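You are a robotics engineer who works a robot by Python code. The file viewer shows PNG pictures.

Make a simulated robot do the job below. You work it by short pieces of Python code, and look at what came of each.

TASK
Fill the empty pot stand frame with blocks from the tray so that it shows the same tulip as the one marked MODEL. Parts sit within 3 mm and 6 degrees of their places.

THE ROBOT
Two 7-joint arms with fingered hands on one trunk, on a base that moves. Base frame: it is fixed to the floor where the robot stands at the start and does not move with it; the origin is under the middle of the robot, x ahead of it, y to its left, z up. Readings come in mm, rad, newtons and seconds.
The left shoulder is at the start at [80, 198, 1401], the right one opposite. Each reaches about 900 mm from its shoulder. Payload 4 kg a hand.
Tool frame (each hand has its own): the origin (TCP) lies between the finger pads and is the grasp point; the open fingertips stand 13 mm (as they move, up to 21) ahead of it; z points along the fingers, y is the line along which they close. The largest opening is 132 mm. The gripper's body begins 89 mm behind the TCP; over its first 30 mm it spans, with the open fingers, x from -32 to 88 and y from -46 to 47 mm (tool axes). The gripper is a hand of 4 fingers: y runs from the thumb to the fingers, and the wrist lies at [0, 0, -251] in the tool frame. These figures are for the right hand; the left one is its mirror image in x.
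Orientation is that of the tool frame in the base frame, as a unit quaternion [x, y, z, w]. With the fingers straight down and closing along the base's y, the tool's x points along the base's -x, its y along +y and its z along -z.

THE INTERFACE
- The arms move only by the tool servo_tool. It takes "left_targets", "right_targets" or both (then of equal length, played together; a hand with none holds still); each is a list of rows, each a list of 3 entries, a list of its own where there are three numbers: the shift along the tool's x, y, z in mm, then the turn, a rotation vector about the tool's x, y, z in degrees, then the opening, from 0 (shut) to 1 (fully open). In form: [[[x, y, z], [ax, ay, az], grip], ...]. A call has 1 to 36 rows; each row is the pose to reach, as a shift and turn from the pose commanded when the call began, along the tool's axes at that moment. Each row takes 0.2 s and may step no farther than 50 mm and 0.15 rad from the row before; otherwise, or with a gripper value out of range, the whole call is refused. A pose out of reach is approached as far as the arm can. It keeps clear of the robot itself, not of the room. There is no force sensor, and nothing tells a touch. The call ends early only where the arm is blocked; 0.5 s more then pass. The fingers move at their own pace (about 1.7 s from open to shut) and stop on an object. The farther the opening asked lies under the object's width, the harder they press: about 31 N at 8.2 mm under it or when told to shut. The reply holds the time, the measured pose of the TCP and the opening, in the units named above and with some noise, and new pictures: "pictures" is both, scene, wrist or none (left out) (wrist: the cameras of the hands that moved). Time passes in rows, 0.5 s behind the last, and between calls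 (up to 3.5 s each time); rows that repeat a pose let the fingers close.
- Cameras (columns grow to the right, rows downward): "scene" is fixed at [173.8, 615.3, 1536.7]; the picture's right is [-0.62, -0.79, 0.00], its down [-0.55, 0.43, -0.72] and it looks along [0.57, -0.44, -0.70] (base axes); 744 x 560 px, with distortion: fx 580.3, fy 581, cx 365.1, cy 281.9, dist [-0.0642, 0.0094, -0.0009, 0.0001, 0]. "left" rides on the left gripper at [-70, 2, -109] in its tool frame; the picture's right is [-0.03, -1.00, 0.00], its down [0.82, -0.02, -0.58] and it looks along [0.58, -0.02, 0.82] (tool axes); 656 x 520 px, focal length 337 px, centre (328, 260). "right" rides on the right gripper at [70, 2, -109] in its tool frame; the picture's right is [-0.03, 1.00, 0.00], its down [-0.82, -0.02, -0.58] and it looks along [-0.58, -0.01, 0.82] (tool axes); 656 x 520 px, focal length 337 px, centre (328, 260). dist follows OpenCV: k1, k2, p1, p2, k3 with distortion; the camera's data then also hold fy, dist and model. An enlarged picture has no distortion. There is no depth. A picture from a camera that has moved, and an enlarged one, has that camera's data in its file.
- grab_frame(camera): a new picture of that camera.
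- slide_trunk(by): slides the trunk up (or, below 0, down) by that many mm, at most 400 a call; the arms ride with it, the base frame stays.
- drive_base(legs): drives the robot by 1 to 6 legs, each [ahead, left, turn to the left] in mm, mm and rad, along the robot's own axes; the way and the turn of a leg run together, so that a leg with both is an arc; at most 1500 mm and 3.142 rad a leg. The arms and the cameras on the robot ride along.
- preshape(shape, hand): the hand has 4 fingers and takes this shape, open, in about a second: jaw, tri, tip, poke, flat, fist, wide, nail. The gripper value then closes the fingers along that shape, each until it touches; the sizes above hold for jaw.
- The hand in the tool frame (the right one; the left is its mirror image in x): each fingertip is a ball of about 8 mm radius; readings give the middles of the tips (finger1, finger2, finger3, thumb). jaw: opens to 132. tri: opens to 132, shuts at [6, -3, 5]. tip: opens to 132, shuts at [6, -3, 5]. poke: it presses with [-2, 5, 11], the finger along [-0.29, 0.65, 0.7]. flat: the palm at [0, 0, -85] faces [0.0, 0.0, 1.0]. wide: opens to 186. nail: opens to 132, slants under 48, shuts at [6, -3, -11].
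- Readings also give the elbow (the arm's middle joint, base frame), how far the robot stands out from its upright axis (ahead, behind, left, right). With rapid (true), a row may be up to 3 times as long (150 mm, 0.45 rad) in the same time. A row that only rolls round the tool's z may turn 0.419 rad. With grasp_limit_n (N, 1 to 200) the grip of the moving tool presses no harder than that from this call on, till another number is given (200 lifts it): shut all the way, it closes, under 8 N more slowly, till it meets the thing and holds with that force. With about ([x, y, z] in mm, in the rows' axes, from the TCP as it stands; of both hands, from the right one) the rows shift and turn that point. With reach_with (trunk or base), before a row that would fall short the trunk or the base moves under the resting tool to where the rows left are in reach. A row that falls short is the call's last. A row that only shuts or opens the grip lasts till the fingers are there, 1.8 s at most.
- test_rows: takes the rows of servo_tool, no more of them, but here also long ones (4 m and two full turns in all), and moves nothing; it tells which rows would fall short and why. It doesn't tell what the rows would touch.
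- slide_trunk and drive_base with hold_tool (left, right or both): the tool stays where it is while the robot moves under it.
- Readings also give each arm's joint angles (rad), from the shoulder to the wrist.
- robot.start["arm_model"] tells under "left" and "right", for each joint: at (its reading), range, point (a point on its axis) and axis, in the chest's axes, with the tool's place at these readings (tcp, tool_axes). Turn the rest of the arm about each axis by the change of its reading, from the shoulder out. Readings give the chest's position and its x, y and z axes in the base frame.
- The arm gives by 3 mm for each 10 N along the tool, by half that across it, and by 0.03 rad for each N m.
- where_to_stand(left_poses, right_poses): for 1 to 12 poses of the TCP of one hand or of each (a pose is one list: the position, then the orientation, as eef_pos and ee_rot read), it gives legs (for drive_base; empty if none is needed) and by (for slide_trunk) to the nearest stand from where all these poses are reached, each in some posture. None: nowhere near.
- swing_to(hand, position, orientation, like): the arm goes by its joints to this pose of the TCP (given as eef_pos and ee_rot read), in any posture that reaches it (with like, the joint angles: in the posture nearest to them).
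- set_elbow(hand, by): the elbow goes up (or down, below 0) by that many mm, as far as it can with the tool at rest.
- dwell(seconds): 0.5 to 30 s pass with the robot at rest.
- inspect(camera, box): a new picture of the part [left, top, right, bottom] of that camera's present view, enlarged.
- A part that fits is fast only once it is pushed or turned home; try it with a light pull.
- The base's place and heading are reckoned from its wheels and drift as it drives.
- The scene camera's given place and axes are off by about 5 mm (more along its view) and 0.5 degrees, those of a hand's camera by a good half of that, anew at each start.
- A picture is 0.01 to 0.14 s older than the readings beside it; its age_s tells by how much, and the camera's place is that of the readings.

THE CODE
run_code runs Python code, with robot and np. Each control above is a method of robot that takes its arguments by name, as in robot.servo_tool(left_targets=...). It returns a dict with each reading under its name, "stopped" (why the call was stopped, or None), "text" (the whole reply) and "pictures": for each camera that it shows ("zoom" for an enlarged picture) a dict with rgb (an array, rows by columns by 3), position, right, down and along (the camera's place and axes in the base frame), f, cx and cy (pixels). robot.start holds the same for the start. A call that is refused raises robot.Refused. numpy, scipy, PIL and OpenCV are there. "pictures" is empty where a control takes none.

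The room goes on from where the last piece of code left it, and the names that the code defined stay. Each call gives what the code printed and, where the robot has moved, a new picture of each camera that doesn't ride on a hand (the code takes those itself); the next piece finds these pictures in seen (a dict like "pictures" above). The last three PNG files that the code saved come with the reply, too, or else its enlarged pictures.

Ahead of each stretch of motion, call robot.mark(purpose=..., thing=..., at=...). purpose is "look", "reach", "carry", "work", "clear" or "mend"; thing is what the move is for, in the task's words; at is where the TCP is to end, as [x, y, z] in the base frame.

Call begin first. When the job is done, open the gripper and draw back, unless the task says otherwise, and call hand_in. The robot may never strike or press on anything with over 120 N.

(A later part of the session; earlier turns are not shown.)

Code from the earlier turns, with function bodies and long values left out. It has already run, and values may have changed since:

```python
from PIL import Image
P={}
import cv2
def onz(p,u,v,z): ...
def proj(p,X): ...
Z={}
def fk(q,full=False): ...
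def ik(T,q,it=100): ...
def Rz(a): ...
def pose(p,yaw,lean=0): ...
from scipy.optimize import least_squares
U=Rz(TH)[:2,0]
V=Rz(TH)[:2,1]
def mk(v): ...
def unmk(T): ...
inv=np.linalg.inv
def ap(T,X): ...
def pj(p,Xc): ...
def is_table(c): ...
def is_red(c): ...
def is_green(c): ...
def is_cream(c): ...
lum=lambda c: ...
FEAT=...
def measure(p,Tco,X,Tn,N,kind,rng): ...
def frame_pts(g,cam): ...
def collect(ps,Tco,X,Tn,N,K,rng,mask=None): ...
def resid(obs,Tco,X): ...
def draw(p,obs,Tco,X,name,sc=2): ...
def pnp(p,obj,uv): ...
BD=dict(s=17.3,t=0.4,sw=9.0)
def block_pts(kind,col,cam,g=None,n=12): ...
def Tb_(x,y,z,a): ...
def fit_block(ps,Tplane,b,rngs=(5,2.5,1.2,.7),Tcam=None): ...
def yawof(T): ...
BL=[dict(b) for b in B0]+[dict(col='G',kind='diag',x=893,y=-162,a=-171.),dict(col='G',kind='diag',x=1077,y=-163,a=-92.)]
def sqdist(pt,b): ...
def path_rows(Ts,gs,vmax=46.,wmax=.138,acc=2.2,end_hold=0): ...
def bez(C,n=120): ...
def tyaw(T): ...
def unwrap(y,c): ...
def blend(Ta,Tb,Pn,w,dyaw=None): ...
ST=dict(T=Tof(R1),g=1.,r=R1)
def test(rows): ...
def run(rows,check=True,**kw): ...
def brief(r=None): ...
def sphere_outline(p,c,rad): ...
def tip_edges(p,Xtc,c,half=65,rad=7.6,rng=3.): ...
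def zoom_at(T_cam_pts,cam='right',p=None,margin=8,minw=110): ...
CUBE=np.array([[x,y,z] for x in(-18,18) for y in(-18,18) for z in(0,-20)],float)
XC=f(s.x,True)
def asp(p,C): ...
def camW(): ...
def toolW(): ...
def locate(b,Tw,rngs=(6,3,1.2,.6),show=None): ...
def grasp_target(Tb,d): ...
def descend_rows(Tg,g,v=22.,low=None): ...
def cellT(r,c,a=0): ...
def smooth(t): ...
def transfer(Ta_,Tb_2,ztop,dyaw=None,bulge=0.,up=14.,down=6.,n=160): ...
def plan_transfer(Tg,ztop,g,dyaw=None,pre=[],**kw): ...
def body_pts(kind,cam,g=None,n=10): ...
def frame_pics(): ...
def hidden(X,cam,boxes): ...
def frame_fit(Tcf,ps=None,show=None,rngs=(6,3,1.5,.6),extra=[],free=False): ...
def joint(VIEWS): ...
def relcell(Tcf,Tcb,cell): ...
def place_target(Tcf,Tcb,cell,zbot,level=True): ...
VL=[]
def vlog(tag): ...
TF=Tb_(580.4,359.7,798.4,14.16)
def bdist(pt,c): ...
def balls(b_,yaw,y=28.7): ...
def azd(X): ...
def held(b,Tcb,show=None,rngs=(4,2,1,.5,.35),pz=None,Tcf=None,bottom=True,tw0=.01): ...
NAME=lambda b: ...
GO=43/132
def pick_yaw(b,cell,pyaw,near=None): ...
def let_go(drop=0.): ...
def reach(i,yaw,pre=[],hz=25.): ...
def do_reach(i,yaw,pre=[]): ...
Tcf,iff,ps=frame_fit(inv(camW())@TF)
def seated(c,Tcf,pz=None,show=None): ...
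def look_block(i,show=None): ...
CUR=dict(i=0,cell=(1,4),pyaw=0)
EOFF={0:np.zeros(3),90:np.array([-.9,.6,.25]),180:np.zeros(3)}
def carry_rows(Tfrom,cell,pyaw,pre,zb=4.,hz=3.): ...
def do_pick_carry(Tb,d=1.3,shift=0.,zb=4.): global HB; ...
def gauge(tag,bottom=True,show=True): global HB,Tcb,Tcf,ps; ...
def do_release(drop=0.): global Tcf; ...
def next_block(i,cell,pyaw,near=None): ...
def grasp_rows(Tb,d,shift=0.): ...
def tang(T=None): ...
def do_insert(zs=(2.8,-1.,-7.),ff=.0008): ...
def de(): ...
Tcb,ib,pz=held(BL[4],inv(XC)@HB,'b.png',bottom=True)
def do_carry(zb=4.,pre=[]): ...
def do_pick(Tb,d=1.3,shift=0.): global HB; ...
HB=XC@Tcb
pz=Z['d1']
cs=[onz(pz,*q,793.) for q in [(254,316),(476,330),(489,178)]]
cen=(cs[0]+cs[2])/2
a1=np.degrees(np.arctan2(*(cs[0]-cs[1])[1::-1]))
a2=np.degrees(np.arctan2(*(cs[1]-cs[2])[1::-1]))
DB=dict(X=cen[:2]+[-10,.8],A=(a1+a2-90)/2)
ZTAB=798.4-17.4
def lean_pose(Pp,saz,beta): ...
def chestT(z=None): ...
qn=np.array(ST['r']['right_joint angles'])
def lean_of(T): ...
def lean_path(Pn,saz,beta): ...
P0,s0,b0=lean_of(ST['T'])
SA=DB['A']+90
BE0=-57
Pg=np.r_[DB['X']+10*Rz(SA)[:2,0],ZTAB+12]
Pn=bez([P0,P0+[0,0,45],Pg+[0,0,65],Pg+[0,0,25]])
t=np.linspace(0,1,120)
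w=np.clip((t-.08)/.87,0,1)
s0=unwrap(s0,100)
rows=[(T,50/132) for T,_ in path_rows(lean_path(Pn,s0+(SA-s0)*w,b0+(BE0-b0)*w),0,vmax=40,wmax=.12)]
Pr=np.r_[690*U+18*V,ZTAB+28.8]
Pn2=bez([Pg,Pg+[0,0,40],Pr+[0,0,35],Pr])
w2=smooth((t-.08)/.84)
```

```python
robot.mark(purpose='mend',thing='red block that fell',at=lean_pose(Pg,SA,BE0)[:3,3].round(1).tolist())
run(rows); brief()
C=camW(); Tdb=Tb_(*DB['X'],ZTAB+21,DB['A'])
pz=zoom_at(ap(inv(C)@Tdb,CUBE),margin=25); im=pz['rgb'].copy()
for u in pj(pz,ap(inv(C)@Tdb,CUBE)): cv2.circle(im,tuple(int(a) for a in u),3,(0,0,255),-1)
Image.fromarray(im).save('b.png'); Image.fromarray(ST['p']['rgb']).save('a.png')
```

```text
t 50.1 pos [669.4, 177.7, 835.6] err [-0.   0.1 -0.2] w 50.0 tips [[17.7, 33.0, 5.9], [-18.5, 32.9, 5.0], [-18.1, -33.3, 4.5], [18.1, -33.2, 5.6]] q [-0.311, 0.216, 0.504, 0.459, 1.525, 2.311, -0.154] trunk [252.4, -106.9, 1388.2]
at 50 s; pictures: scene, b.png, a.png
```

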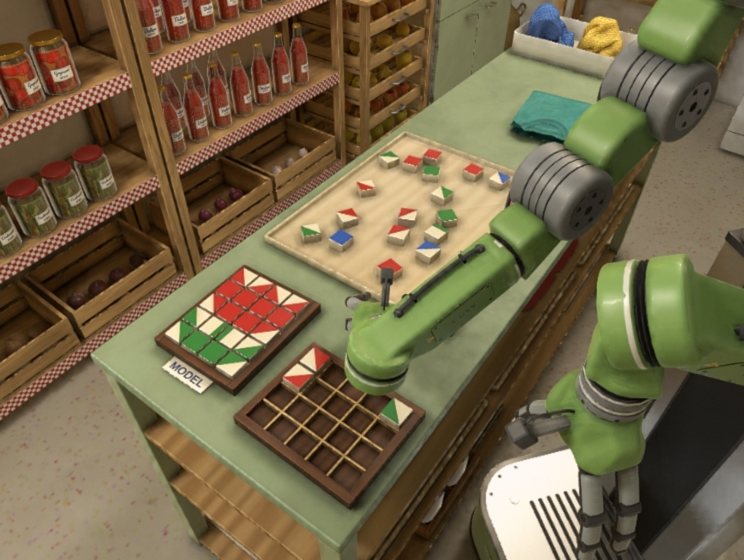

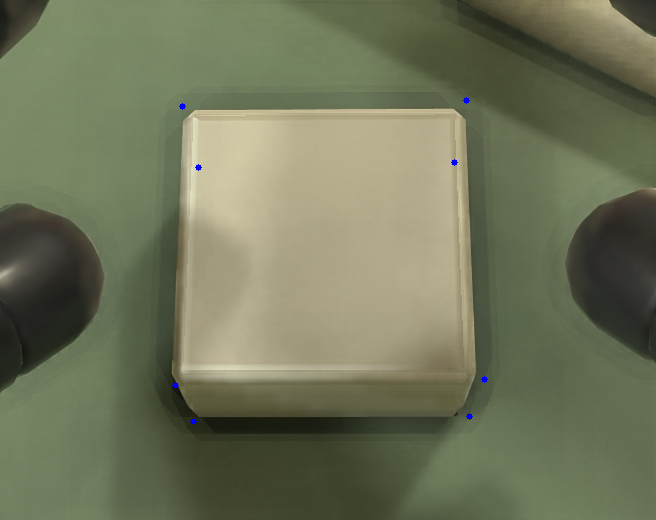

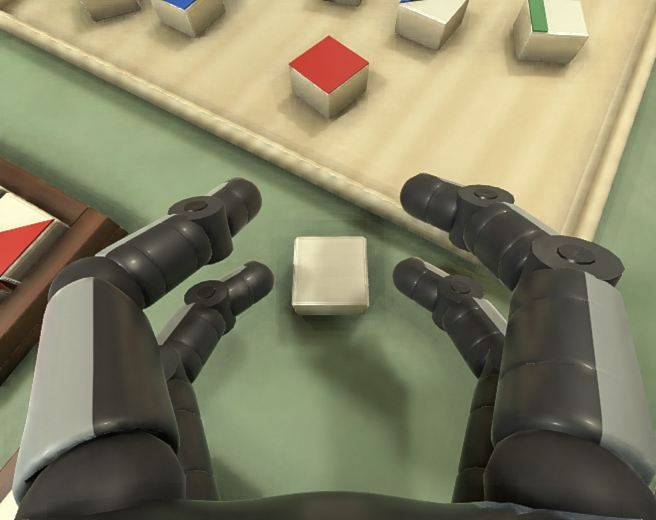

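```python
def box_sil(cam,half,rb=1.8,n=8):
    """silhouette points of a rounded box centred at the origin"""
    X=[];Tn=[];N=[]; I=np.eye(3); half=np.array(half,float)
    for ax in range(3):
        a,b_=[k for k in range(3) if k!=ax]
        for sa in(1,-1):
            for sb in(1,-1):
                va=sa*cam[a]>half[a]; vb=sb*cam[b_]>half[b_]
                if va==vb: continue
                for f in np.linspace(-.7,.7,n):
                    c=I[a]*sa*(half[a]-rb)+I[b_]*sb*(half[b_]-rb)+I[ax]*f*half[ax]
                    m=np.cross(I[ax],c-cam); m/=np.linalg.norm(m); m*=np.sign(m@(I[a]*sa+I[b_]*sb))
                    X.append(c+m*rb);Tn.append(I[ax]);N.append(m)
    return np.array(X),np.array(Tn),np.array(N),np.array(['T']*len(X))
FEAT['T']=(lambda c:c[...,0]-c[...,1], lambda c:c[...,0]>c[...,1], lambda c:c[...,1]>c[...,0]*1.03, 8)
def fit_box(pz,C,T,half,dof6=False,show=None):
    for rng in (3,1.5,.8):
        M=box_sil((inv(T)@C)[:3,3],half); obs=collect([pz],inv(C)@T,*M,rng)
        mkk=(lambda v:mk(v)) if dof6 else (lambda v:Tb_(*v)); n=6 if dof6 else 4
        s=least_squares(lambda v:np.r_[resid(obs,inv(C)@T@mkk(v),M[0]),v*.02],np.zeros(n),loss='cauchy',f_scale=.3); T=T@mkk(s.x)
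    if show: draw(pz,obs,inv(C)@T,M[0],show,1)
    return T,len(s.fun)-n,np.median(np.abs(s.fun[:-n]))
Tx,n,e=fit_box(pz,C,Tb_(*DB['X'],ZTAB+11,DB['A']),[18,18,10],show='b.png'); print(unmk(Tx).round(2),n,e)
Pnow=ap(toolW(),[-18,0,5]); SAm=yawof(Tx)+90
zc=np.clip(Tx[2,3],ZTAB+10,ZTAB+12.5)
goal=np.r_[Tx[:2,3]+10*Rz(SAm)[:2,0],zc+1.2]; print(goal-Pnow)
Pc,sc,bc=lean_of(ST['T']); sm=lean_of(toolW())[1]
Tg=lean_pose(Pc+goal-Pnow,sc+unwrap(SAm-sm,0),bc)
GC=24/132
run(descend_rows(Tg,50/132,v=12)+[(Tg,50/132),(Tg,GC)],grasp_limit_n=12); brief()
Image.fromarray(ST['p']['rgb']).resize((1312,1040),Image.BICUBIC).save('a.png')
```

```text
[672.95 174.86 791.83   0.     0.    45.64] 28 0.01127722985783956
[  0.41609983   1.1090125  -25.31608939]
t 52.8 pos [670.6, 178.8, 810.7] err [0.8 0.2 0.2] w 26.2 tips [[17.8, 7.0, -0.3], [-18.1, 22.9, 4.3], [-17.9, -24.2, 4.7], [18.2, -11.8, 1.6]] q [-0.305, 0.374, 0.291, 0.417, 1.613, 2.206, -0.012] trunk [253.7, -107.6, 1389.9]
at 53 s; pictures: scene, b.png, a.png
```

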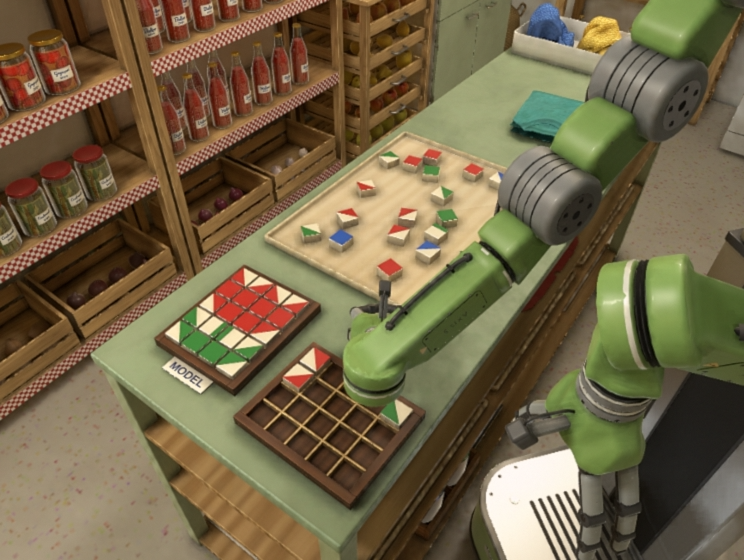

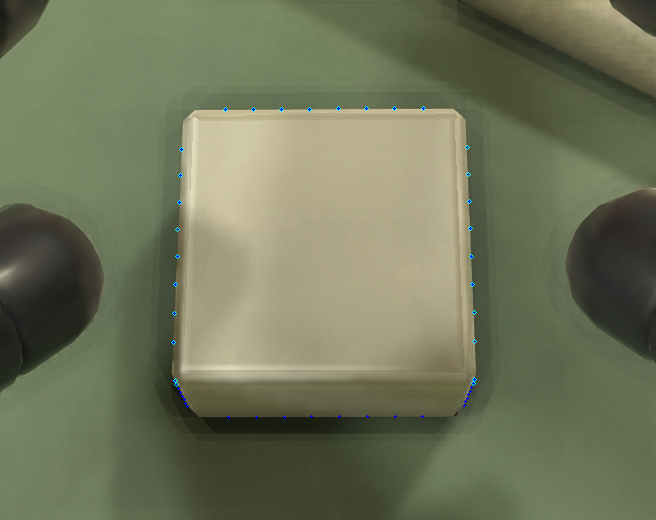

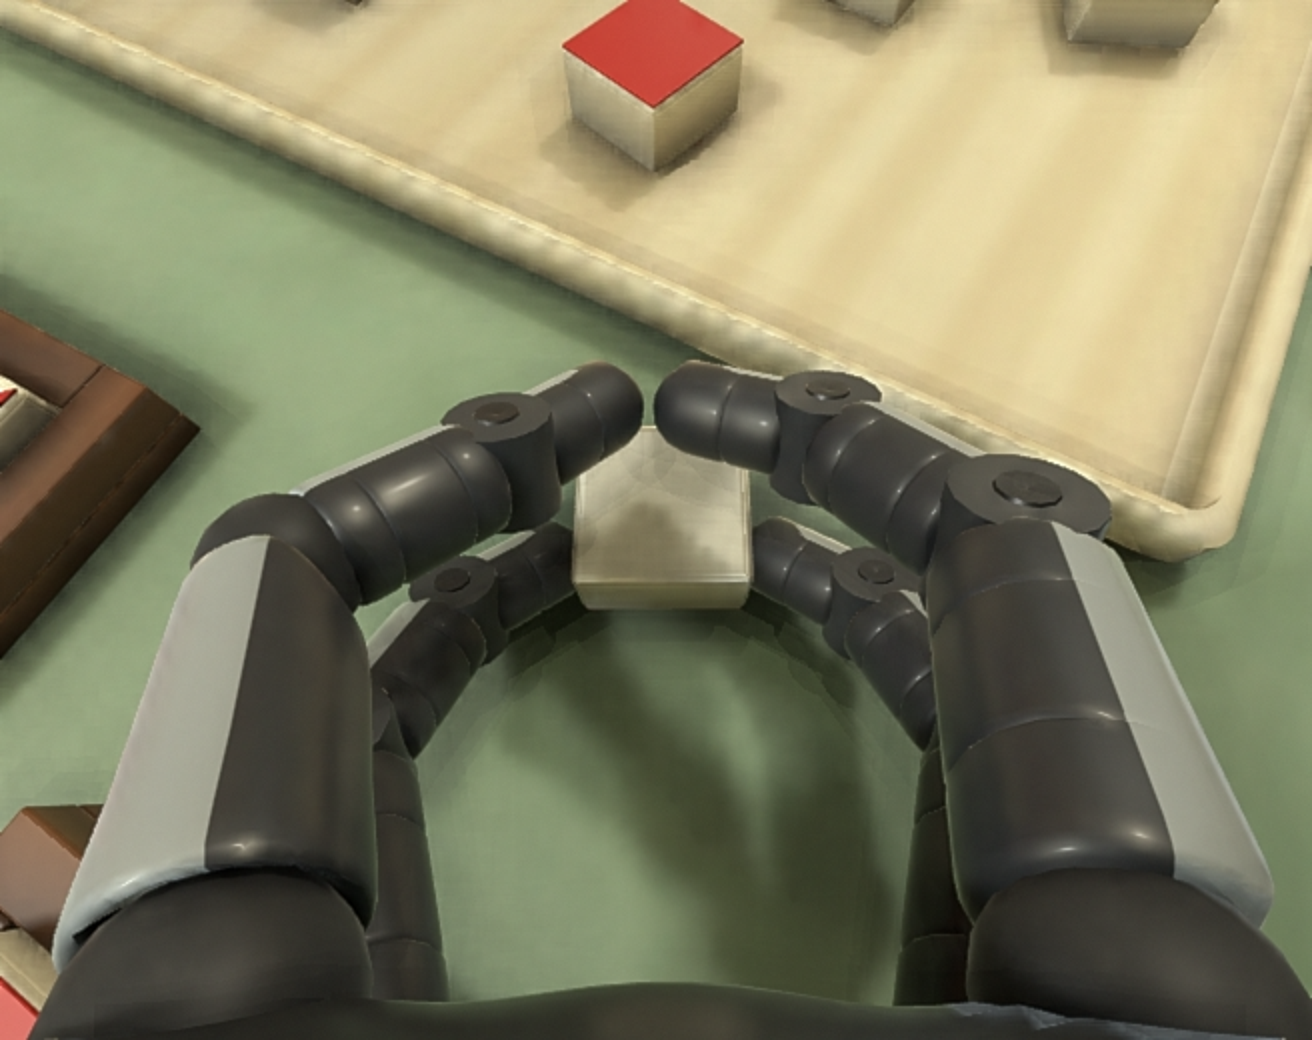

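```python
HX=inv(toolW())@Tx      # block's middle in the tool
Pc,sc,bc=lean_of(ST['T']); sc=unwrap(sc,137); SR=178.; BE1=29.
Pn2=bez([Pc,Pc+[0,0,36],Pr+[0,0,30],Pr+[0,0,5]]); w2=smooth((t-.04)/.9)
rows=[(T,GC) for T,_ in path_rows(lean_path(Pn2,sc+(SR-sc)*w2,bc+(BE1-bc)*w2),0,vmax=25,wmax=.13)]
CB=np.array([[x,y,z] for x in(-18,18) for y in(-18,18) for z in(-11,10)],float)
print(len(rows),[round(ap(T@HX,CB)[:,2].min()-ZTAB,1) for T,_ in rows]); print([round(ap(T,[18,0,3])[2]-8-ZTAB,1) for T,_ in rows])
run(rows); brief()
C=camW(); pz=zoom_at(ap(inv(XC)@HX,CB),margin=20); im=pz['rgb'].copy()
for u in pj(pz,ap(inv(XC)@HX,CB)): cv2.circle(im,tuple(int(a) for a in u),3,(0,0,255),-1)
Image.fromarray(im).save('b.png')
def scene_zoom(X,w=90,name='a.png'):
    uv=proj(P['scene'],np.array(X)+[10,-1,-6]); p_=robot.inspect(camera='scene', box=[int(uv[0]-w/2),int(uv[1]-w*.375),int(uv[0]+w/2),int(uv[1]+w*.375)])['pictures']['zoom']
    Image.fromarray(p_['rgb']).save(name); return p_
_=scene_zoom(Pr)
```

```text
16 [np.float64(6.4), np.float64(14.3), np.float64(17.3), np.float64(18.5), np.float64(18.9), np.float64(19.0), np.float64(18.9), np.float64(18.6), np.float64(18.4), np.float64(18.1), np.float64(17.8), np.float64(17.4), np.float64(16.7), np.float64(15.1), np.float64(10.8), np.float64(5.4)]
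[np.float64(40.4), np.float64(48.9), np.float64(52.4), np.float64(53.5), np.float64(53.4), np.float64(52.3), np.float64(50.5), np.float64(48.1), np.float64(45.2), np.float64(41.8), np.float64(38.0), np.float64(33.8), np.float64(28.9), np.float64(23.0), np.float64(15.6), np.float64(10.1)]
t 56.5 pos [679.4, 197.9, 811.2] err [ 0.8 -2.1  0.8] w 26.5 tips [[17.9, 10.5, 1.4], [-17.9, 23.0, 5.3], [-17.9, -24.2, 4.7], [17.8, -13.4, 2.2]] q [0.396, 0.14, 0.641, 0.572, 2.763, 2.124, -1.531] trunk [253.9, -108.4, 1392.9]
at 56 s; pictures: scene, b.png, a.png
```

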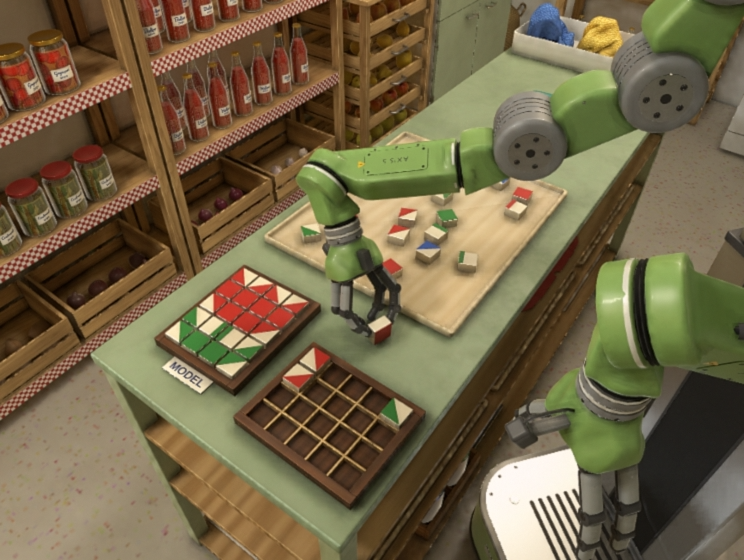

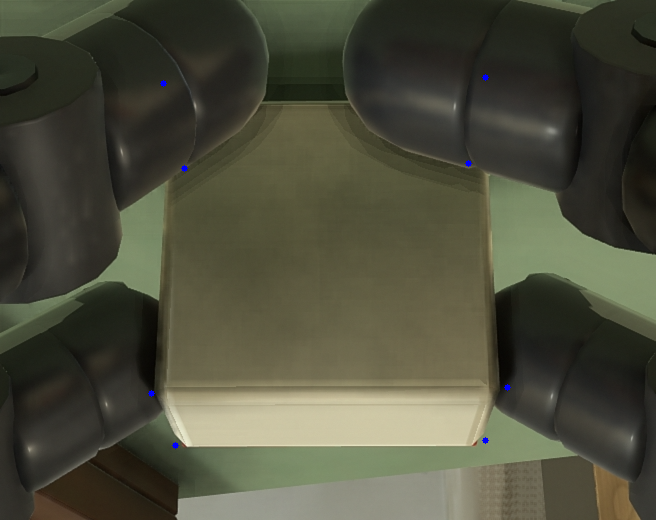

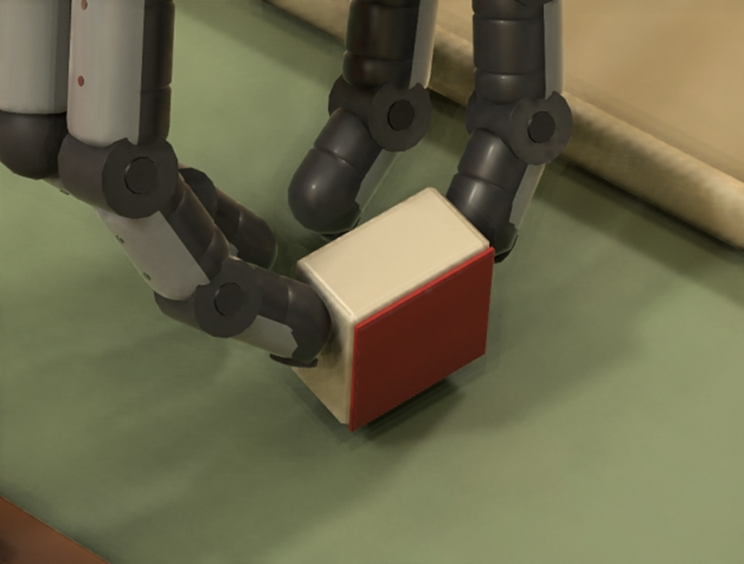

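```python
print('lowest by camera pose',ap(toolW()@HX,CB)[:,2].min()-ZTAB)
Pc,sc,bc=lean_of(ST['T']); sc=unwrap(sc,170)
Pd=Pc-[0,0,5.6]; G1=48/132; BE2=-33.
rows=[(lean_pose(Pc-[0,0,3.6],sc,bc),GC),(lean_pose(Pd,sc,bc),GC),(lean_pose(Pd,sc,bc),GC),(lean_pose(Pd,sc,bc),G1)]
s_=Rz(sc)[:,0]; Pe=Pd-2*s_
rows+=[(T,G1) for T,_ in path_rows(lean_path(np.linspace(Pd,Pe,60),sc,np.linspace(bc,BE2,60)),0,wmax=.14)]
print(len(rows)); run(rows); brief()
Image.fromarray(ST['p']['rgb']).save('b.png'); _=scene_zoom(Pr)
```

```text
lowest by camera pose 5.190848397114564
14
t 60.2 pos [674.7, 198.9, 823.1] err [-0.1 -1.2 -0.1] w 48.0 tips [[17.8, 32.2, 5.2], [-18.3, 31.5, 5.0], [-17.7, -31.8, 5.2], [18.0, -31.7, 5.2]] q [-0.202, -0.391, 0.752, 1.136, 2.056, 1.691, -0.63] trunk [251.6, -108.0, 1392.3]
at 60 s; pictures: scene, b.png, a.png
```

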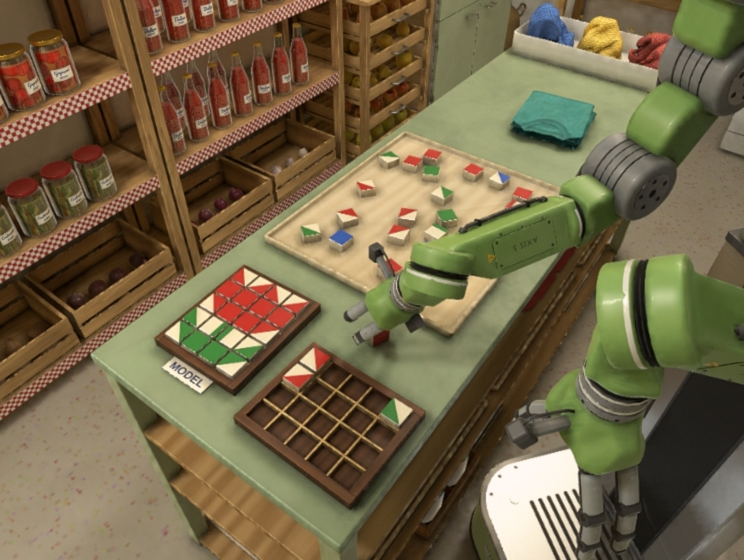

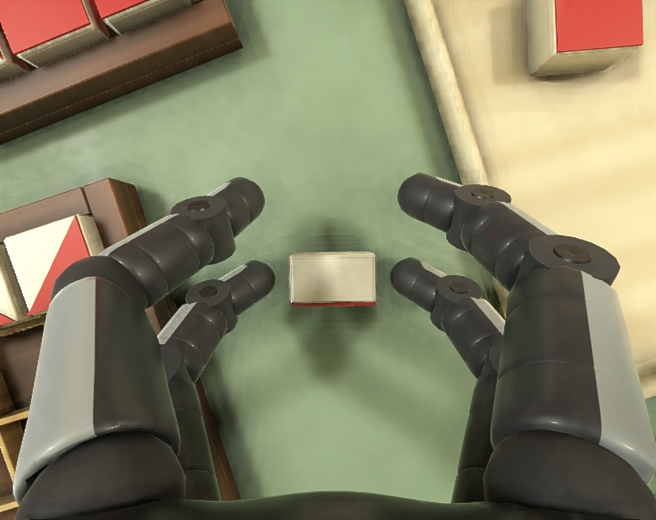

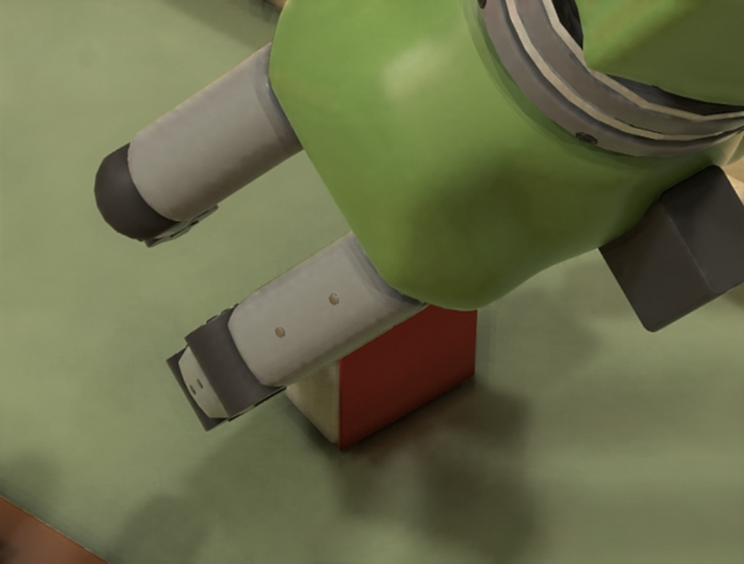

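```python
C=camW(); Pc,sc,bc=lean_of(ST['T']); sc=unwrap(sc,170); Pm=ap(toolW(),[-18,0,5]); s_=Rz(sc)[:,0]
tl=onz(asp(ST['p'],C),332,252,ZTAB+35); print('far top edge along s from the tips',(tl-Pm)@s_,'across',(tl-Pm)@Rz(sc)[:,1],'tips height',Pm[2]-ZTAB)
a0=-(tl-Pm)@s_; h0=Pm[2]-ZTAB
piv=Pc-a0*s_-[0,0,h0]; th=np.radians(np.linspace(0,54,80)); f=np.linspace(0,1,80)
Pn3=piv+np.outer(a0*np.cos(th)-h0*np.sin(th),s_)+np.outer(a0*np.sin(th)+h0*np.cos(th)+np.interp(f,[0,.1,.85,1],[0,2,2,.3]),[0,0,1])
rows=[(ST['T'],GC),(ST['T'],GC)]+[(T,GC) for T,_ in path_rows(lean_path(Pn3,sc,bc+np.degrees(th)),0,wmax=.13)]
Te=rows[-1][0]; rows+=[(Te,GC),(Te,G1)]
print(len(rows),[round(ap(T,[18,0,5])[2]-8-ZTAB,1) for T,_ in rows])
run(rows); brief()
Image.fromarray(ST['p']['rgb']).save('b.png'); _=scene_zoom(Pr)
```

```text
far top edge along s from the tips -10.834283543038907 across 0.1691798796008255 tips height 26.87702196134262
14 [np.float64(39.8), np.float64(39.8), np.float64(39.8), np.float64(39.4), np.float64(36.2), np.float64(32.3), np.float64(28.0), np.float64(23.1), np.float64(17.8), np.float64(11.9), np.float64(7.0), np.float64(5.3), np.float64(5.3), np.float64(5.3)]
t 64.7 pos [708.9, 197.8, 805.7] err [ 1.7 -1.2  0.3] w 46.4 tips [[17.8, 32.2, 5.2], [-18.4, 26.0, 4.2], [-17.5, -27.2, 2.9], [18.0, -31.7, 5.2]] q [0.389, 0.119, 0.649, 0.627, 2.719, 2.032, -1.473] trunk [254.1, -107.8, 1390.9]
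at 65 s; pictures: scene, b.png, a.png
```

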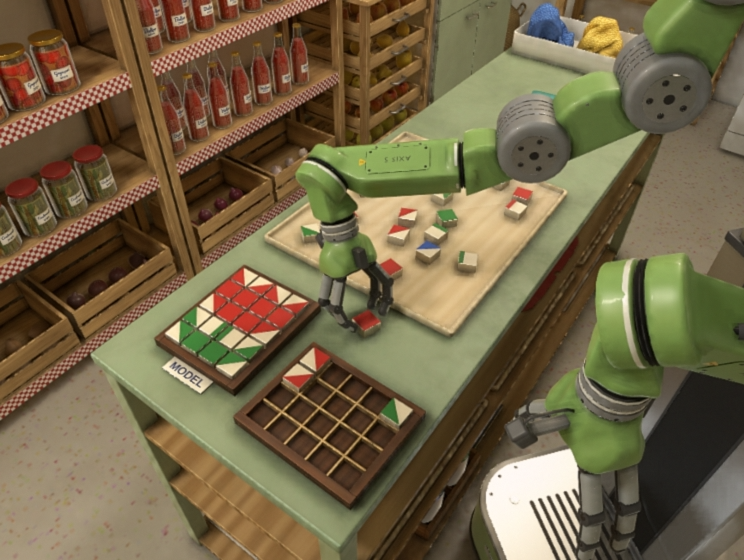

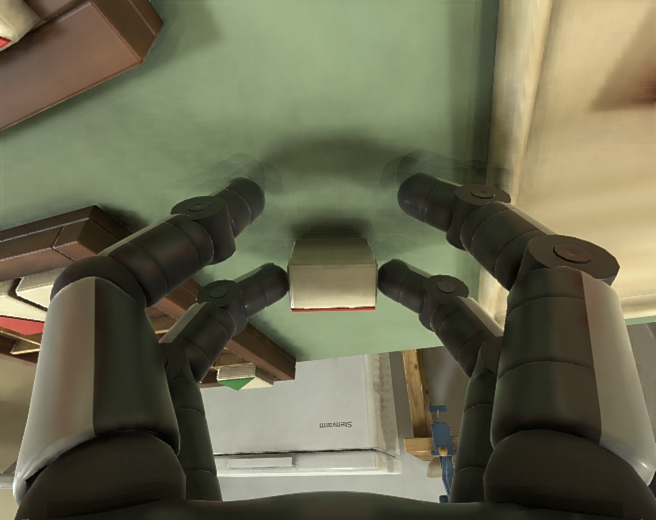

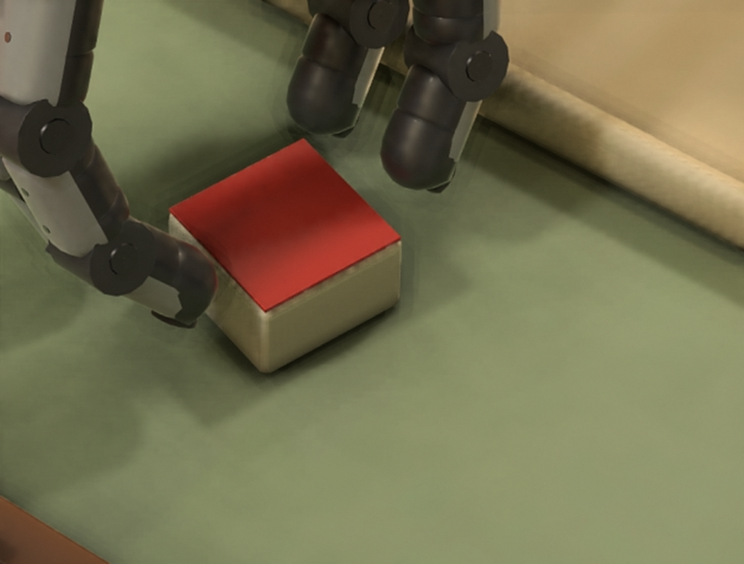

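```python
ST['p']=robot.grab_frame(camera='right')['pictures']['right']
b=BL[4]; b['gone']=False
Xg=piv-18*s_; 
Tb,n,N,e=locate(b,Tb_(*Xg[:2],ZTAB+20.8,sc),show='b.png'); print(unmk(Tb).round(2),n,N,e)
b['X']=Tb[:2,3].copy(); b['A']=yawof(Tb)
Tg=pose([*b['X'],ZTAB+20.8+2+9],unwrap(b['A'],178)); t=np.linspace(0,1,60)
Pn=bez([ST['T'][:3,3],ST['T'][:3,3]+[0,0,4],Tg[:3,3]],60)
rows=[(T,GO) for T,_ in path_rows(blend(ST['T'],Tg,Pn,t,0.),0,vmax=20)]
print(len(rows),test(rows),[round(min(ap(T,[[x,0,5] for x in(18,-18)])[:,2])-8-ZTAB,1) for T,_ in rows])
assert abs(unwrap(b['A'],178)-178)<6 and n>30
run(rows); brief()
Tb,n,N,e=locate(b,Tb,show='b.png'); print(unmk(Tb).round(2),n,N,e,grasp_target(Tb,3)[1:])
```

```text
[693.74 198.79 801.88   0.     0.   176.92] 48 48 0.14111548340348348
5 every row is in reach [np.float64(6.4), np.float64(9.7), np.float64(14.4), np.float64(17.7), np.float64(18.8)]
t 66.5 pos [694.9, 198.4, 812.8] err [ 1.2 -0.4  0. ] w 43.8 tips [[17.4, 28.7, 4.8], [-18.3, 29.4, 4.9], [-18.0, -28.7, 5.1], [18.1, -29.3, 5.7]] q [0.202, -0.216, 0.798, 0.967, 2.543, 1.876, -1.176] trunk [253.9, -107.8, 1390.9]
[693.02 199.14 800.56   0.     0.   177.12] 48 48 0.04824707642229341 (array([-0.66793868,  0.24750396, -9.41453993]), np.float64(-0.14243249211446596))
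at 67 s; pictures: scene, b.png
```

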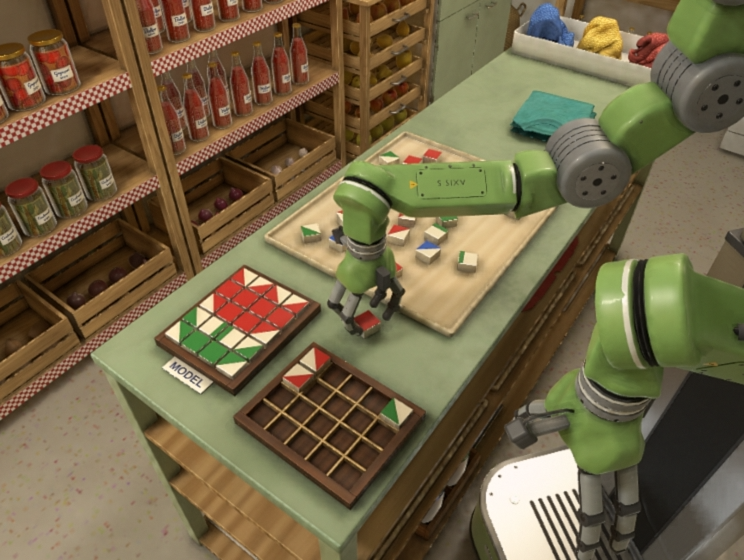

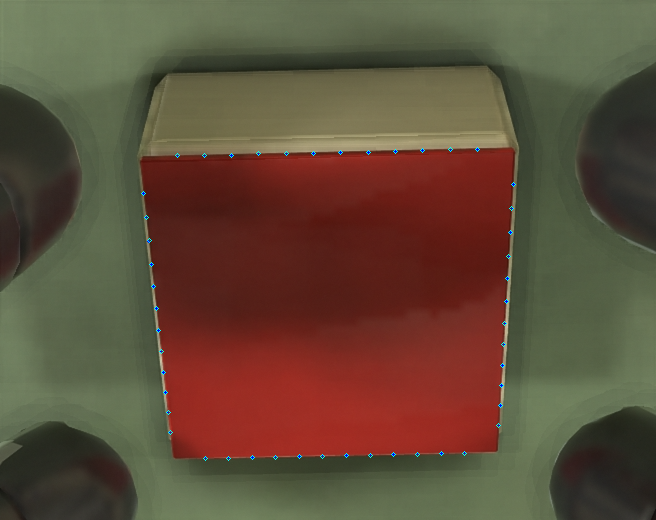

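```python
C=camW(); pz=zoom_at(ap(inv(C)@Tb,CUBE),margin=14); cam=(inv(Tb)@C)[:3,3]; M=block_pts('full','R',cam); obs=collect([pz],inv(C)@Tb,*M,.6)
s=least_squares(lambda v:resid(obs,inv(C)@Tb@Tb_(*v[:4]),block_pts('full','R',cam,dict(BD,t=v[4]))[0]),[0,0,0,0,.3]); print(s.x.round(2),s.fun.std())
BD['t']=float(np.clip(s.x[4],.3,1.)); Tb,n,N,e=locate(b,Tb); print(unmk(Tb).round(2),e)
def do_pick(Tb,d=2.8,shift=0.):
    global HB
    i,cell,pyaw=CUR['i'],CUR['cell'],CUR['pyaw']
    pre,Tg=grasp_rows(Tb,d,shift); pre=pre+[(Tg,GC)]
    carry_rows(Tg,cell,pyaw,pre,4.,4.1-d)      # raises if the carry is out of reach
    HB=inv(pose([0,0,0],tyaw(toolW())+grasp_target(Tb,d)[2]))@Tb_(0,0,-(4.1-d),yawof(Tb))
    robot.mark(purpose='reach',thing=NAME(BL[i]),at=Tg[:3,3].round(1).tolist())
    run(pre,check=False,grasp_limit_n=14); r=ST['r']; tips=np.array(r['right_fingertips'])
    Tcb,ib,pz=held(BL[i],inv(XC)@HB,'c.png',bottom=False,tw0=.05); H=XC@Tcb
    print('gripped: width',r['right_width'],'tips',np.abs(tips[:,1]).round(1),tips[:,2].mean().round(1),'in tool',H[:3,3].round(2),unmk(inv(HB)@H)[3:].round(2),ib)
    HB=H
    assert 32<r['right_width']<37 and abs(H[0,3])<2. and H[2,3]<4.6 and ib[0]>.6*ib[1] and 21.5<np.abs(tips[:,1]).mean()<24.4
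XB=.2
do_pick(Tb,3.)
```

```text
[ 0.27 -0.   -0.28  0.    0.71] 0.02233981412067864
[692.75 199.16 800.29   0.     0.   177.13] 0.02161817997264842
gripped: width 30.7 tips [23.4 23.  23.  21.7] 4.9 in tool [0.98 0.6  0.47] [-0.22 -0.24 -1.64] (64, 64, 0, 0.012)
Traceback (most recent call last):
  File "code56", line 18, in <module>
    do_pick(Tb,3.)
    ~~~~~~~^^^^^^^
  File "code56", line 16, in do_pick
    assert 32<r['right_width']<37 and abs(H[0,3])<2. and H[2,3]<4.6 and ib[0]>.6*ib[1] and 21.5<np.abs(tips[:,1]).mean()<24.4
           ^^^^^^^^^^^^^^^^^^^^^^^^^^^^^^^^^^^^^^^^^^^^^^^^^^^^^^^^^^^^^^^^^^^^^^^^^^^^^^^^^^^^^^^^^^^^^^^^^^^^^^^^^^^^^^^^^^
AssertionError
at 69 s; pictures: scene, c.png
```

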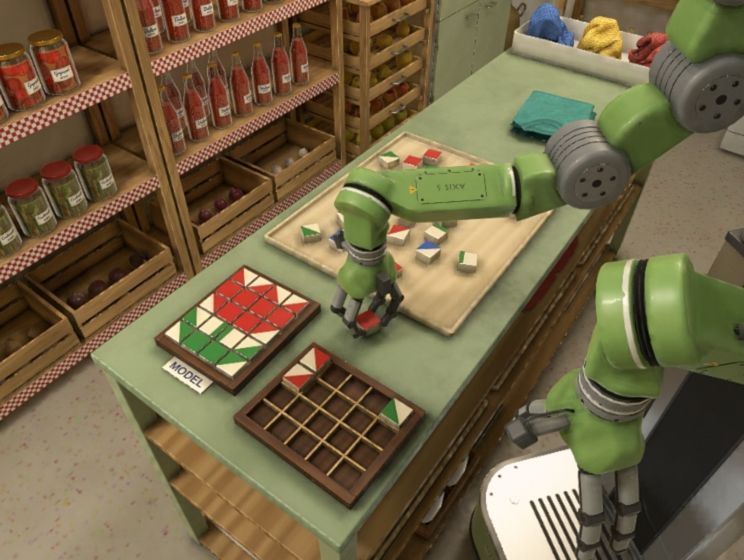

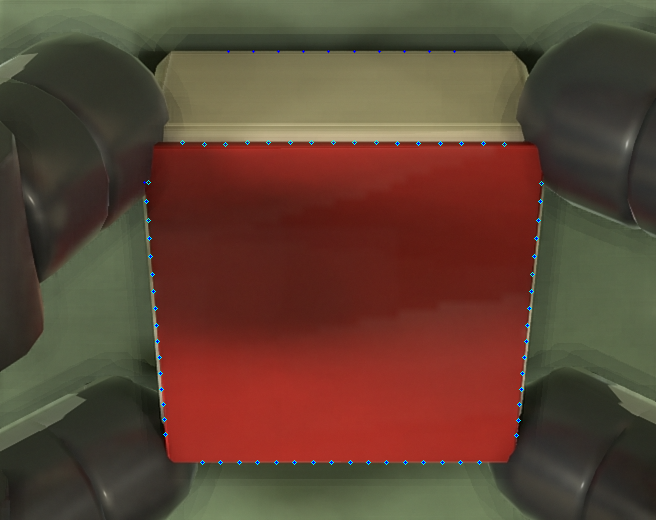

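```python
def do_pick(Tb,d=2.6,shift=0.):
    global HB
    i,cell,pyaw=CUR['i'],CUR['cell'],CUR['pyaw']
    pre,Tg=grasp_rows(Tb,d,shift); pre=pre+[(Tg,GC)]
    carry_rows(Tg,cell,pyaw,pre,4.,4.1-d)      # raises if the carry is out of reach
    HB=inv(pose([0,0,0],tyaw(toolW())+grasp_target(Tb,d)[2]))@Tb_(0,0,-(4.1-d),yawof(Tb))
    robot.mark(purpose='reach',thing=NAME(BL[i]),at=Tg[:3,3].round(1).tolist())
    run(pre,check=False,grasp_limit_n=14); r=ST['r']; tips=np.array(r['right_fingertips'])
    Tcb,ib,pz=held(BL[i],inv(XC)@HB,'c.png',bottom=False,tw0=.05); H=XC@Tcb
    print('gripped: width',r['right_width'],'tips',np.abs(tips[:,1]).round(1),tips[:,2].mean().round(1),'in tool',H[:3,3].round(2),unmk(inv(HB)@H)[3:].round(2),ib)
    HB=H
    assert 28<r['right_width']<37 and abs(H[0,3])<1.8 and H[2,3]<4.2 and ib[0]>.6*ib[1] and 21.5<np.abs(tips[:,1]).mean()<24.4
def carry_rows(Tfrom,cell,pyaw,pre,zb=4.,hz=3.,H=None):
    Tg=pose(ap(TF,cellT(*cell)[:3,3]+[0,0,zb+BD['H']+hz]-EOFF[pyaw]),yawof(TF)+pyaw)
    if H is not None:      # allow for the block's place and turn in the hand
        ey=unwrap((yawof(Tg@H)-yawof(TF))*4,0)/4; Tg[:3,:3]=Rz(-ey)@Tg[:3,:3]; Tg[:2,3]-=(Tg[:3,:3]@H[:3,3])[:2]
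    dy=unwrap(tyaw(Tg),60)-unwrap(tyaw(Tfrom),60)
    for bul in (0,15,30,45,60,80,100,125,150):
        Ts,w,vm=transfer(Tfrom,Tg,846,dy,bul,up=16,down=12)
        rows=pre+[(T,GC) for T,_ in path_rows(Ts,0,vmax=vm*.92,acc=2.2)]
        t=test(rows)
        if t.startswith('every'): return rows,bul,Tg
    raise RuntimeError(t)
def do_carry(zb=4.,pre=[]):
    i,cell,pyaw=CUR['i'],CUR['cell'],CUR['pyaw']; BL[i]['gone']=True
    rows,bul,Tend=carry_rows(ST['T'],cell,pyaw,pre,zb,HB[2,3],HB)
    robot.mark(purpose='carry',thing=NAME(BL[i]),at=(Tend[:3,3]-[0,0,zb+5]).round(1).tolist())
    run(rows,check=False); print('carry rows',len(rows),'bulge',bul); brief()
EOFF[90]=np.array([-.9,.4,0]); EOFF[0]=np.array([-1.6,.5,0])
do_carry()
_=gauge('over')
```

```text
carry rows 14 bulge 0
t 72.0 pos [586.8, 341.3, 821.7] err [ 0.2  0.1 -1.8] w 31.1 tips [[18.4, 23.4, 5.1], [-18.2, 23.0, 5.4], [-18.2, -23.0, 4.2], [18.6, -21.7, 5.1]] q [-0.166, 0.22, 0.471, 0.843, 2.552, 1.864, 0.442] trunk [253.0, -107.9, 1392.5]
over bottom [0.44 0.02 4.03] tilt [ 0.3  -0.11] yaw -0.23 | in tool [1.33 0.46 0.41] (63, 64, 10, 0.015) | frame [5.8070e+02 3.6020e+02 7.9727e+02 2.0000e-01 1.1000e-01 1.4200e+01] (213, 0.019, [0.02, 0.01, 0.02, 0.02, 0.02, 0.01])
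4 over actual-cmd [-0.49  0.73 -0.04 -0.27  0.39  0.  ]
at 72 s; pictures: scene, a.png, b.png
```

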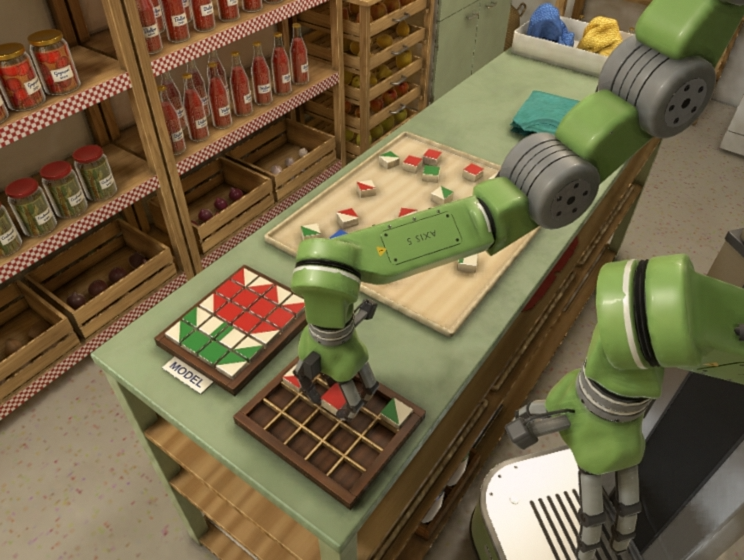

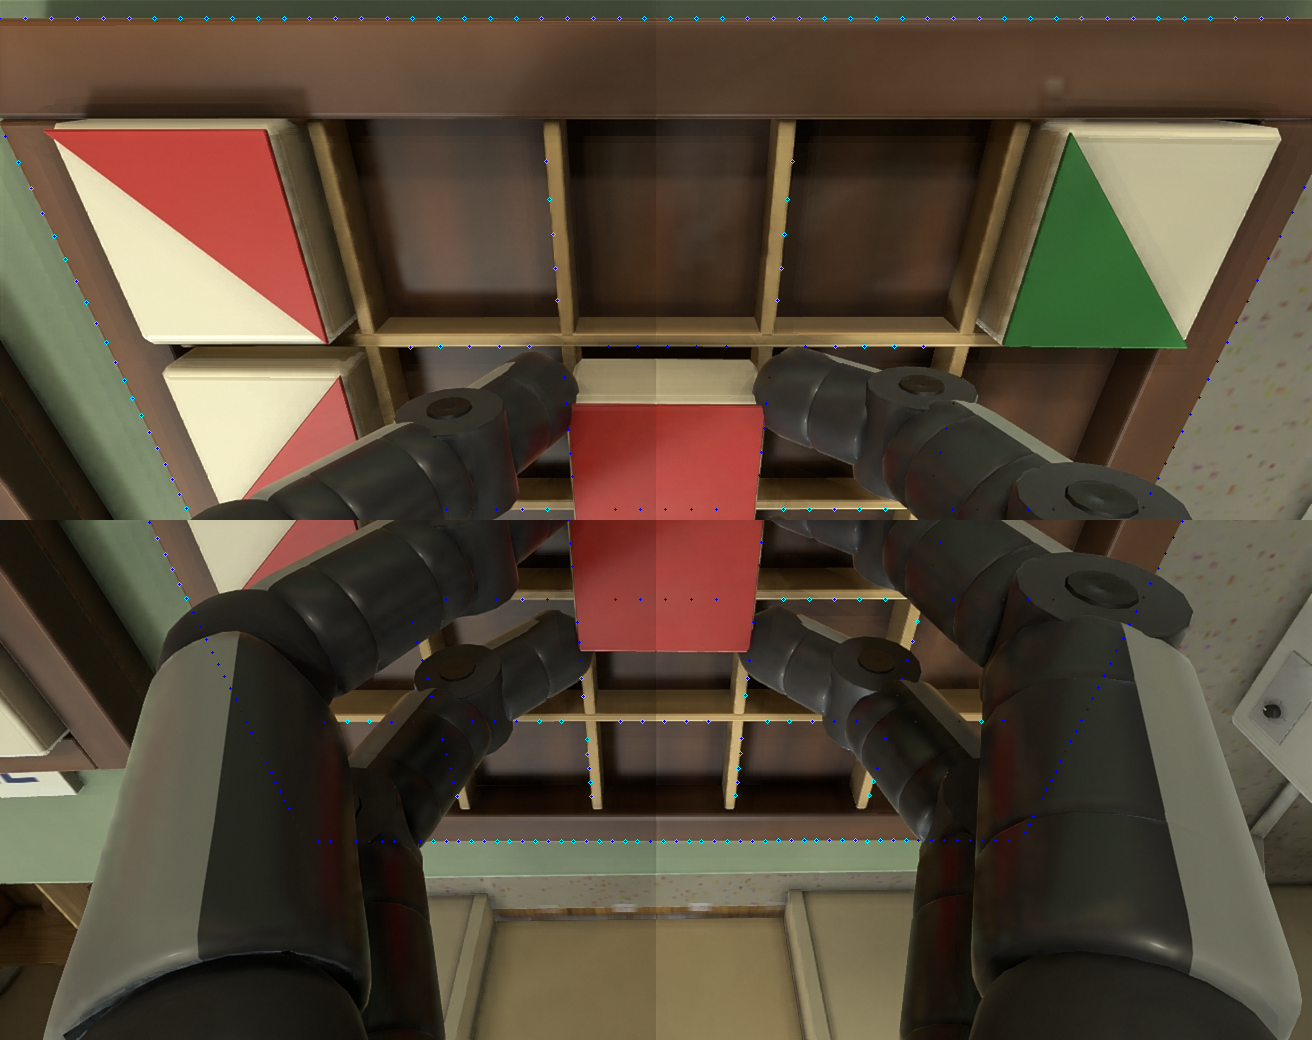

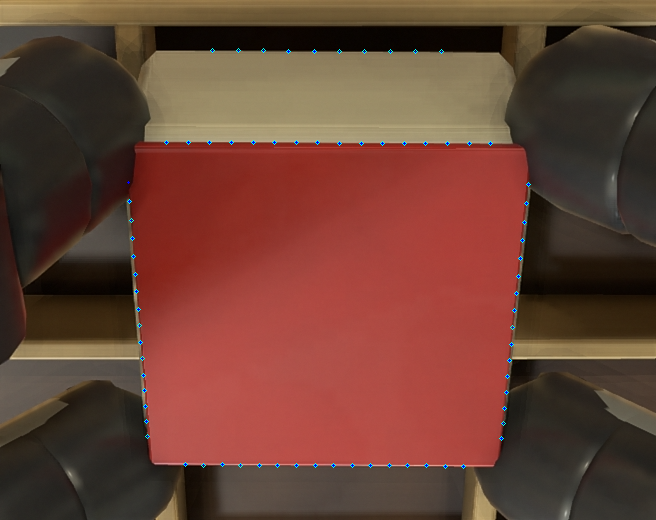

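```python
def let_go(drop=0.):
    T=ST['T'].copy(); T[2,3]-=drop
    return ([(T,ST['g'])] if drop>.05 else [])+[(T,GO),(T,GO)]
def place(zin,ff=.0012):
    z0=HB[2,3]
    do_insert((2.8,max(-.5,zin*.3),zin),ff)
    bot,tilt,ey=gauge('in',bottom=False,show=False); de()
    assert bot[2]<zin+1.3 and np.abs(tilt).max()<2.2 and np.abs(bot[:2]).max()<1.1, 'not in'
    do_release()
    Image.fromarray(ST['p']['rgb']).save('a.png')
place(-6.5,.0008)
```

```text
t 73.0 pos [587.3, 341.1, 812.0] err [ 1.5 -0.2 -0.9] w 31.3 tips [[18.4, 23.4, 5.1], [-18.2, 23.0, 5.4], [-18.2, -23.0, 4.2], [17.7, -21.5, 5.4]] q [-0.166, 0.234, 0.443, 0.829, 2.571, 1.824, 0.459] trunk [252.9, -107.7, 1392.5]
in bottom [-0.3  -0.53 -6.31] tilt [ 0.3  -0.13] yaw -0.05 | in tool [1.21 0.53 0.47] (63, 64, 0, 0.008) | frame [5.8038e+02 3.5949e+02 7.9760e+02 9.0000e-02 5.0000e-02 1.4130e+01] (186, 0.022, [0.02, 0.01, 0.03, 0.02, 0.02, 0.01])
4 in actual-cmd [-0.46 -0.16  0.22 -0.32  0.37 -0.12]
cmd tang/rad 0.73 -0.15 extra tang/rad/z -0.46 -0.77 0.26
seated (3, 3) [-0.53 -0.43 11.31] [ 0.18 -0.07 -0.03] (64, 64, 0, 0.004)
at 74 s; pictures: scene, c.png, a.png
```

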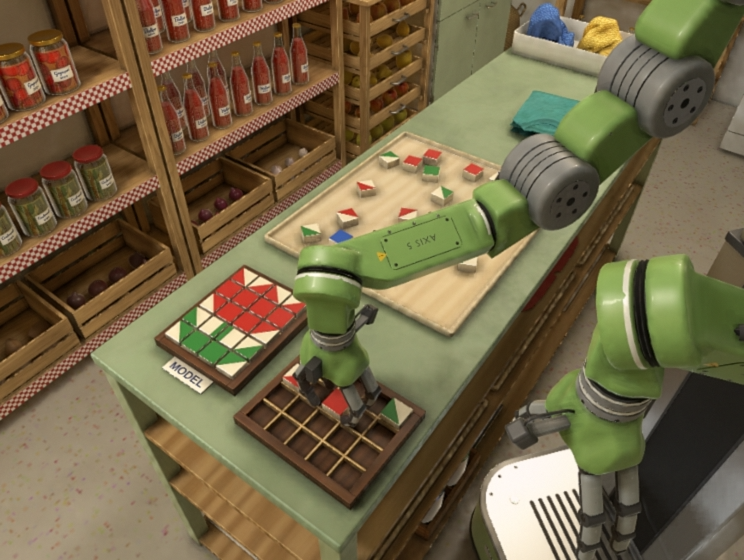

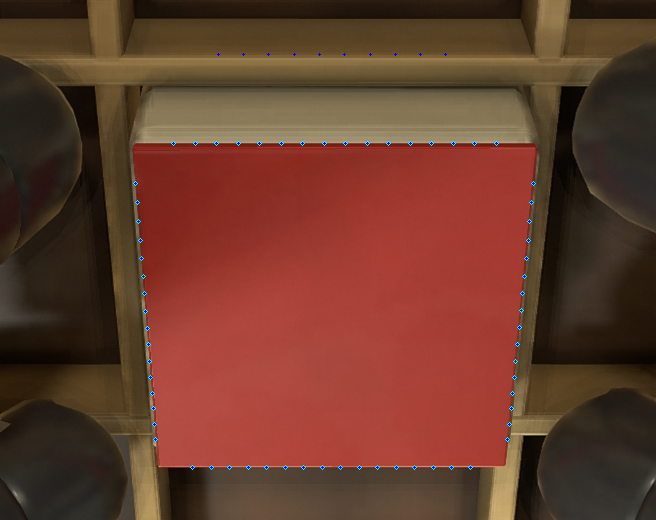

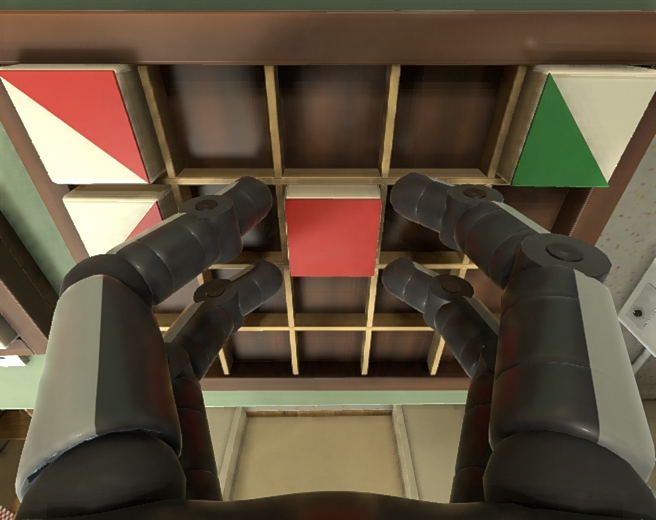

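```python
ESET={90:[v['e'][:2] for v in VL if v['tag'] in('13 in','2 in','4 in')],0:[v['e'][:2] for v in VL if v['tag']=='0 in']}
DCH=[np.array(a) for a in[(.5,-.15),(.55,-.64),(.58,-.25),(.03,-.89)]]
def predict_drift():
    eh=VL[-1]['e'][:2]; es=ESET[CUR['pyaw']]; k=.45 if len(es)>2 else .25
    return (1-k)*np.mean(DCH,0)+k*(np.mean(es[-5:],0)-eh)
def do_insert(zs,drift):
    rows=[]
    for z in zs:
        T=place_target(Tcf,Tcb,CUR['cell'],z); T[:3,3]-=TF[:3,:3]@np.r_[drift,0]; rows.append((T,GC))
    run(rows,check=False); brief()
def place(zin):
    dr=predict_drift()*.85
    do_insert((2.8,max(-.5,zin*.3),zin),dr)
    bot,tilt,ey=gauge('in',bottom=False,show=False); ch=VL[-1]['e'][:2]-VL[-2]['e'][:2]; print('drift foreseen',dr.round(2),'found',ch.round(2))
    Image.fromarray(ST['p']['rgb']).save('a.png')
    assert bot[2]<zin+1.3 and np.abs(tilt).max()<2.2 and np.abs(bot[:2]).max()<1.1, 'not in'
    DCH.append(ch); ESET[CUR['pyaw']].append(VL[-1]['e'][:2])
    do_release()
XB=0.
Tb=next_block(6,(3,4),90)
do_pick(Tb,2.3)
do_carry()
_=gauge('over')
```

```text
pick yaw 37.7 room (np.float64(5.5), 3)
reach 6 rows 14 bulge 0
t 78.3 pos [870.2, -50.7, 833.2] err [ 0.9 -1.9 -0.4] w 42.9 tips [[16.9, 29.3, 4.7], [-17.8, 29.0, 5.5], [-17.7, -29.0, 4.8], [19.4, -28.6, 5.3]] q [0.977, -0.082, 0.614, 1.098, 2.48, 1.998, 0.421] trunk [254.3, -107.8, 1397.6]
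block 6 [868.62 -49.49 806.11 -52.08] map diff [-0.7 -0.7] 36 36 0.013
gripped: width 31.1 tips [24.6 23.  21.7 22.8] 5.2 in tool [1.25 0.4  1.99] [-0.8  -0.14 -0.52] (47, 48, 8, 0.008)
carry rows 16 bulge 0
t 84.3 pos [596.2, 302.8, 825.1] err [0.1 0.1 0.1] w 31.1 tips [[18.6, 24.6, 5.4], [-17.7, 23.2, 4.3], [-18.2, -21.7, 5.6], [18.4, -22.8, 5.1]] q [-0.127, 0.068, 0.517, 0.997, 2.512, 1.93, 0.391] trunk [252.1, -108.5, 1397.4]
over bottom [-0.71 -0.88  4.94] tilt [1.24 1.8 ] yaw -0.4 | in tool [1.88 0.12 1.81] (31, 48, 19, 0.022) | frame [5.8107e+02 3.6114e+02 7.9684e+02 1.3000e-01 9.0000e-02 1.4150e+01] (202, 0.032, [0.02, 0.02, 0.03, 0.02, 0.02, 0.02])
6 over actual-cmd [-1.45  0.81  0.73 -0.37 -0.02 -0.  ]
at 84 s; pictures: scene, c.png, a.png, b.png
```

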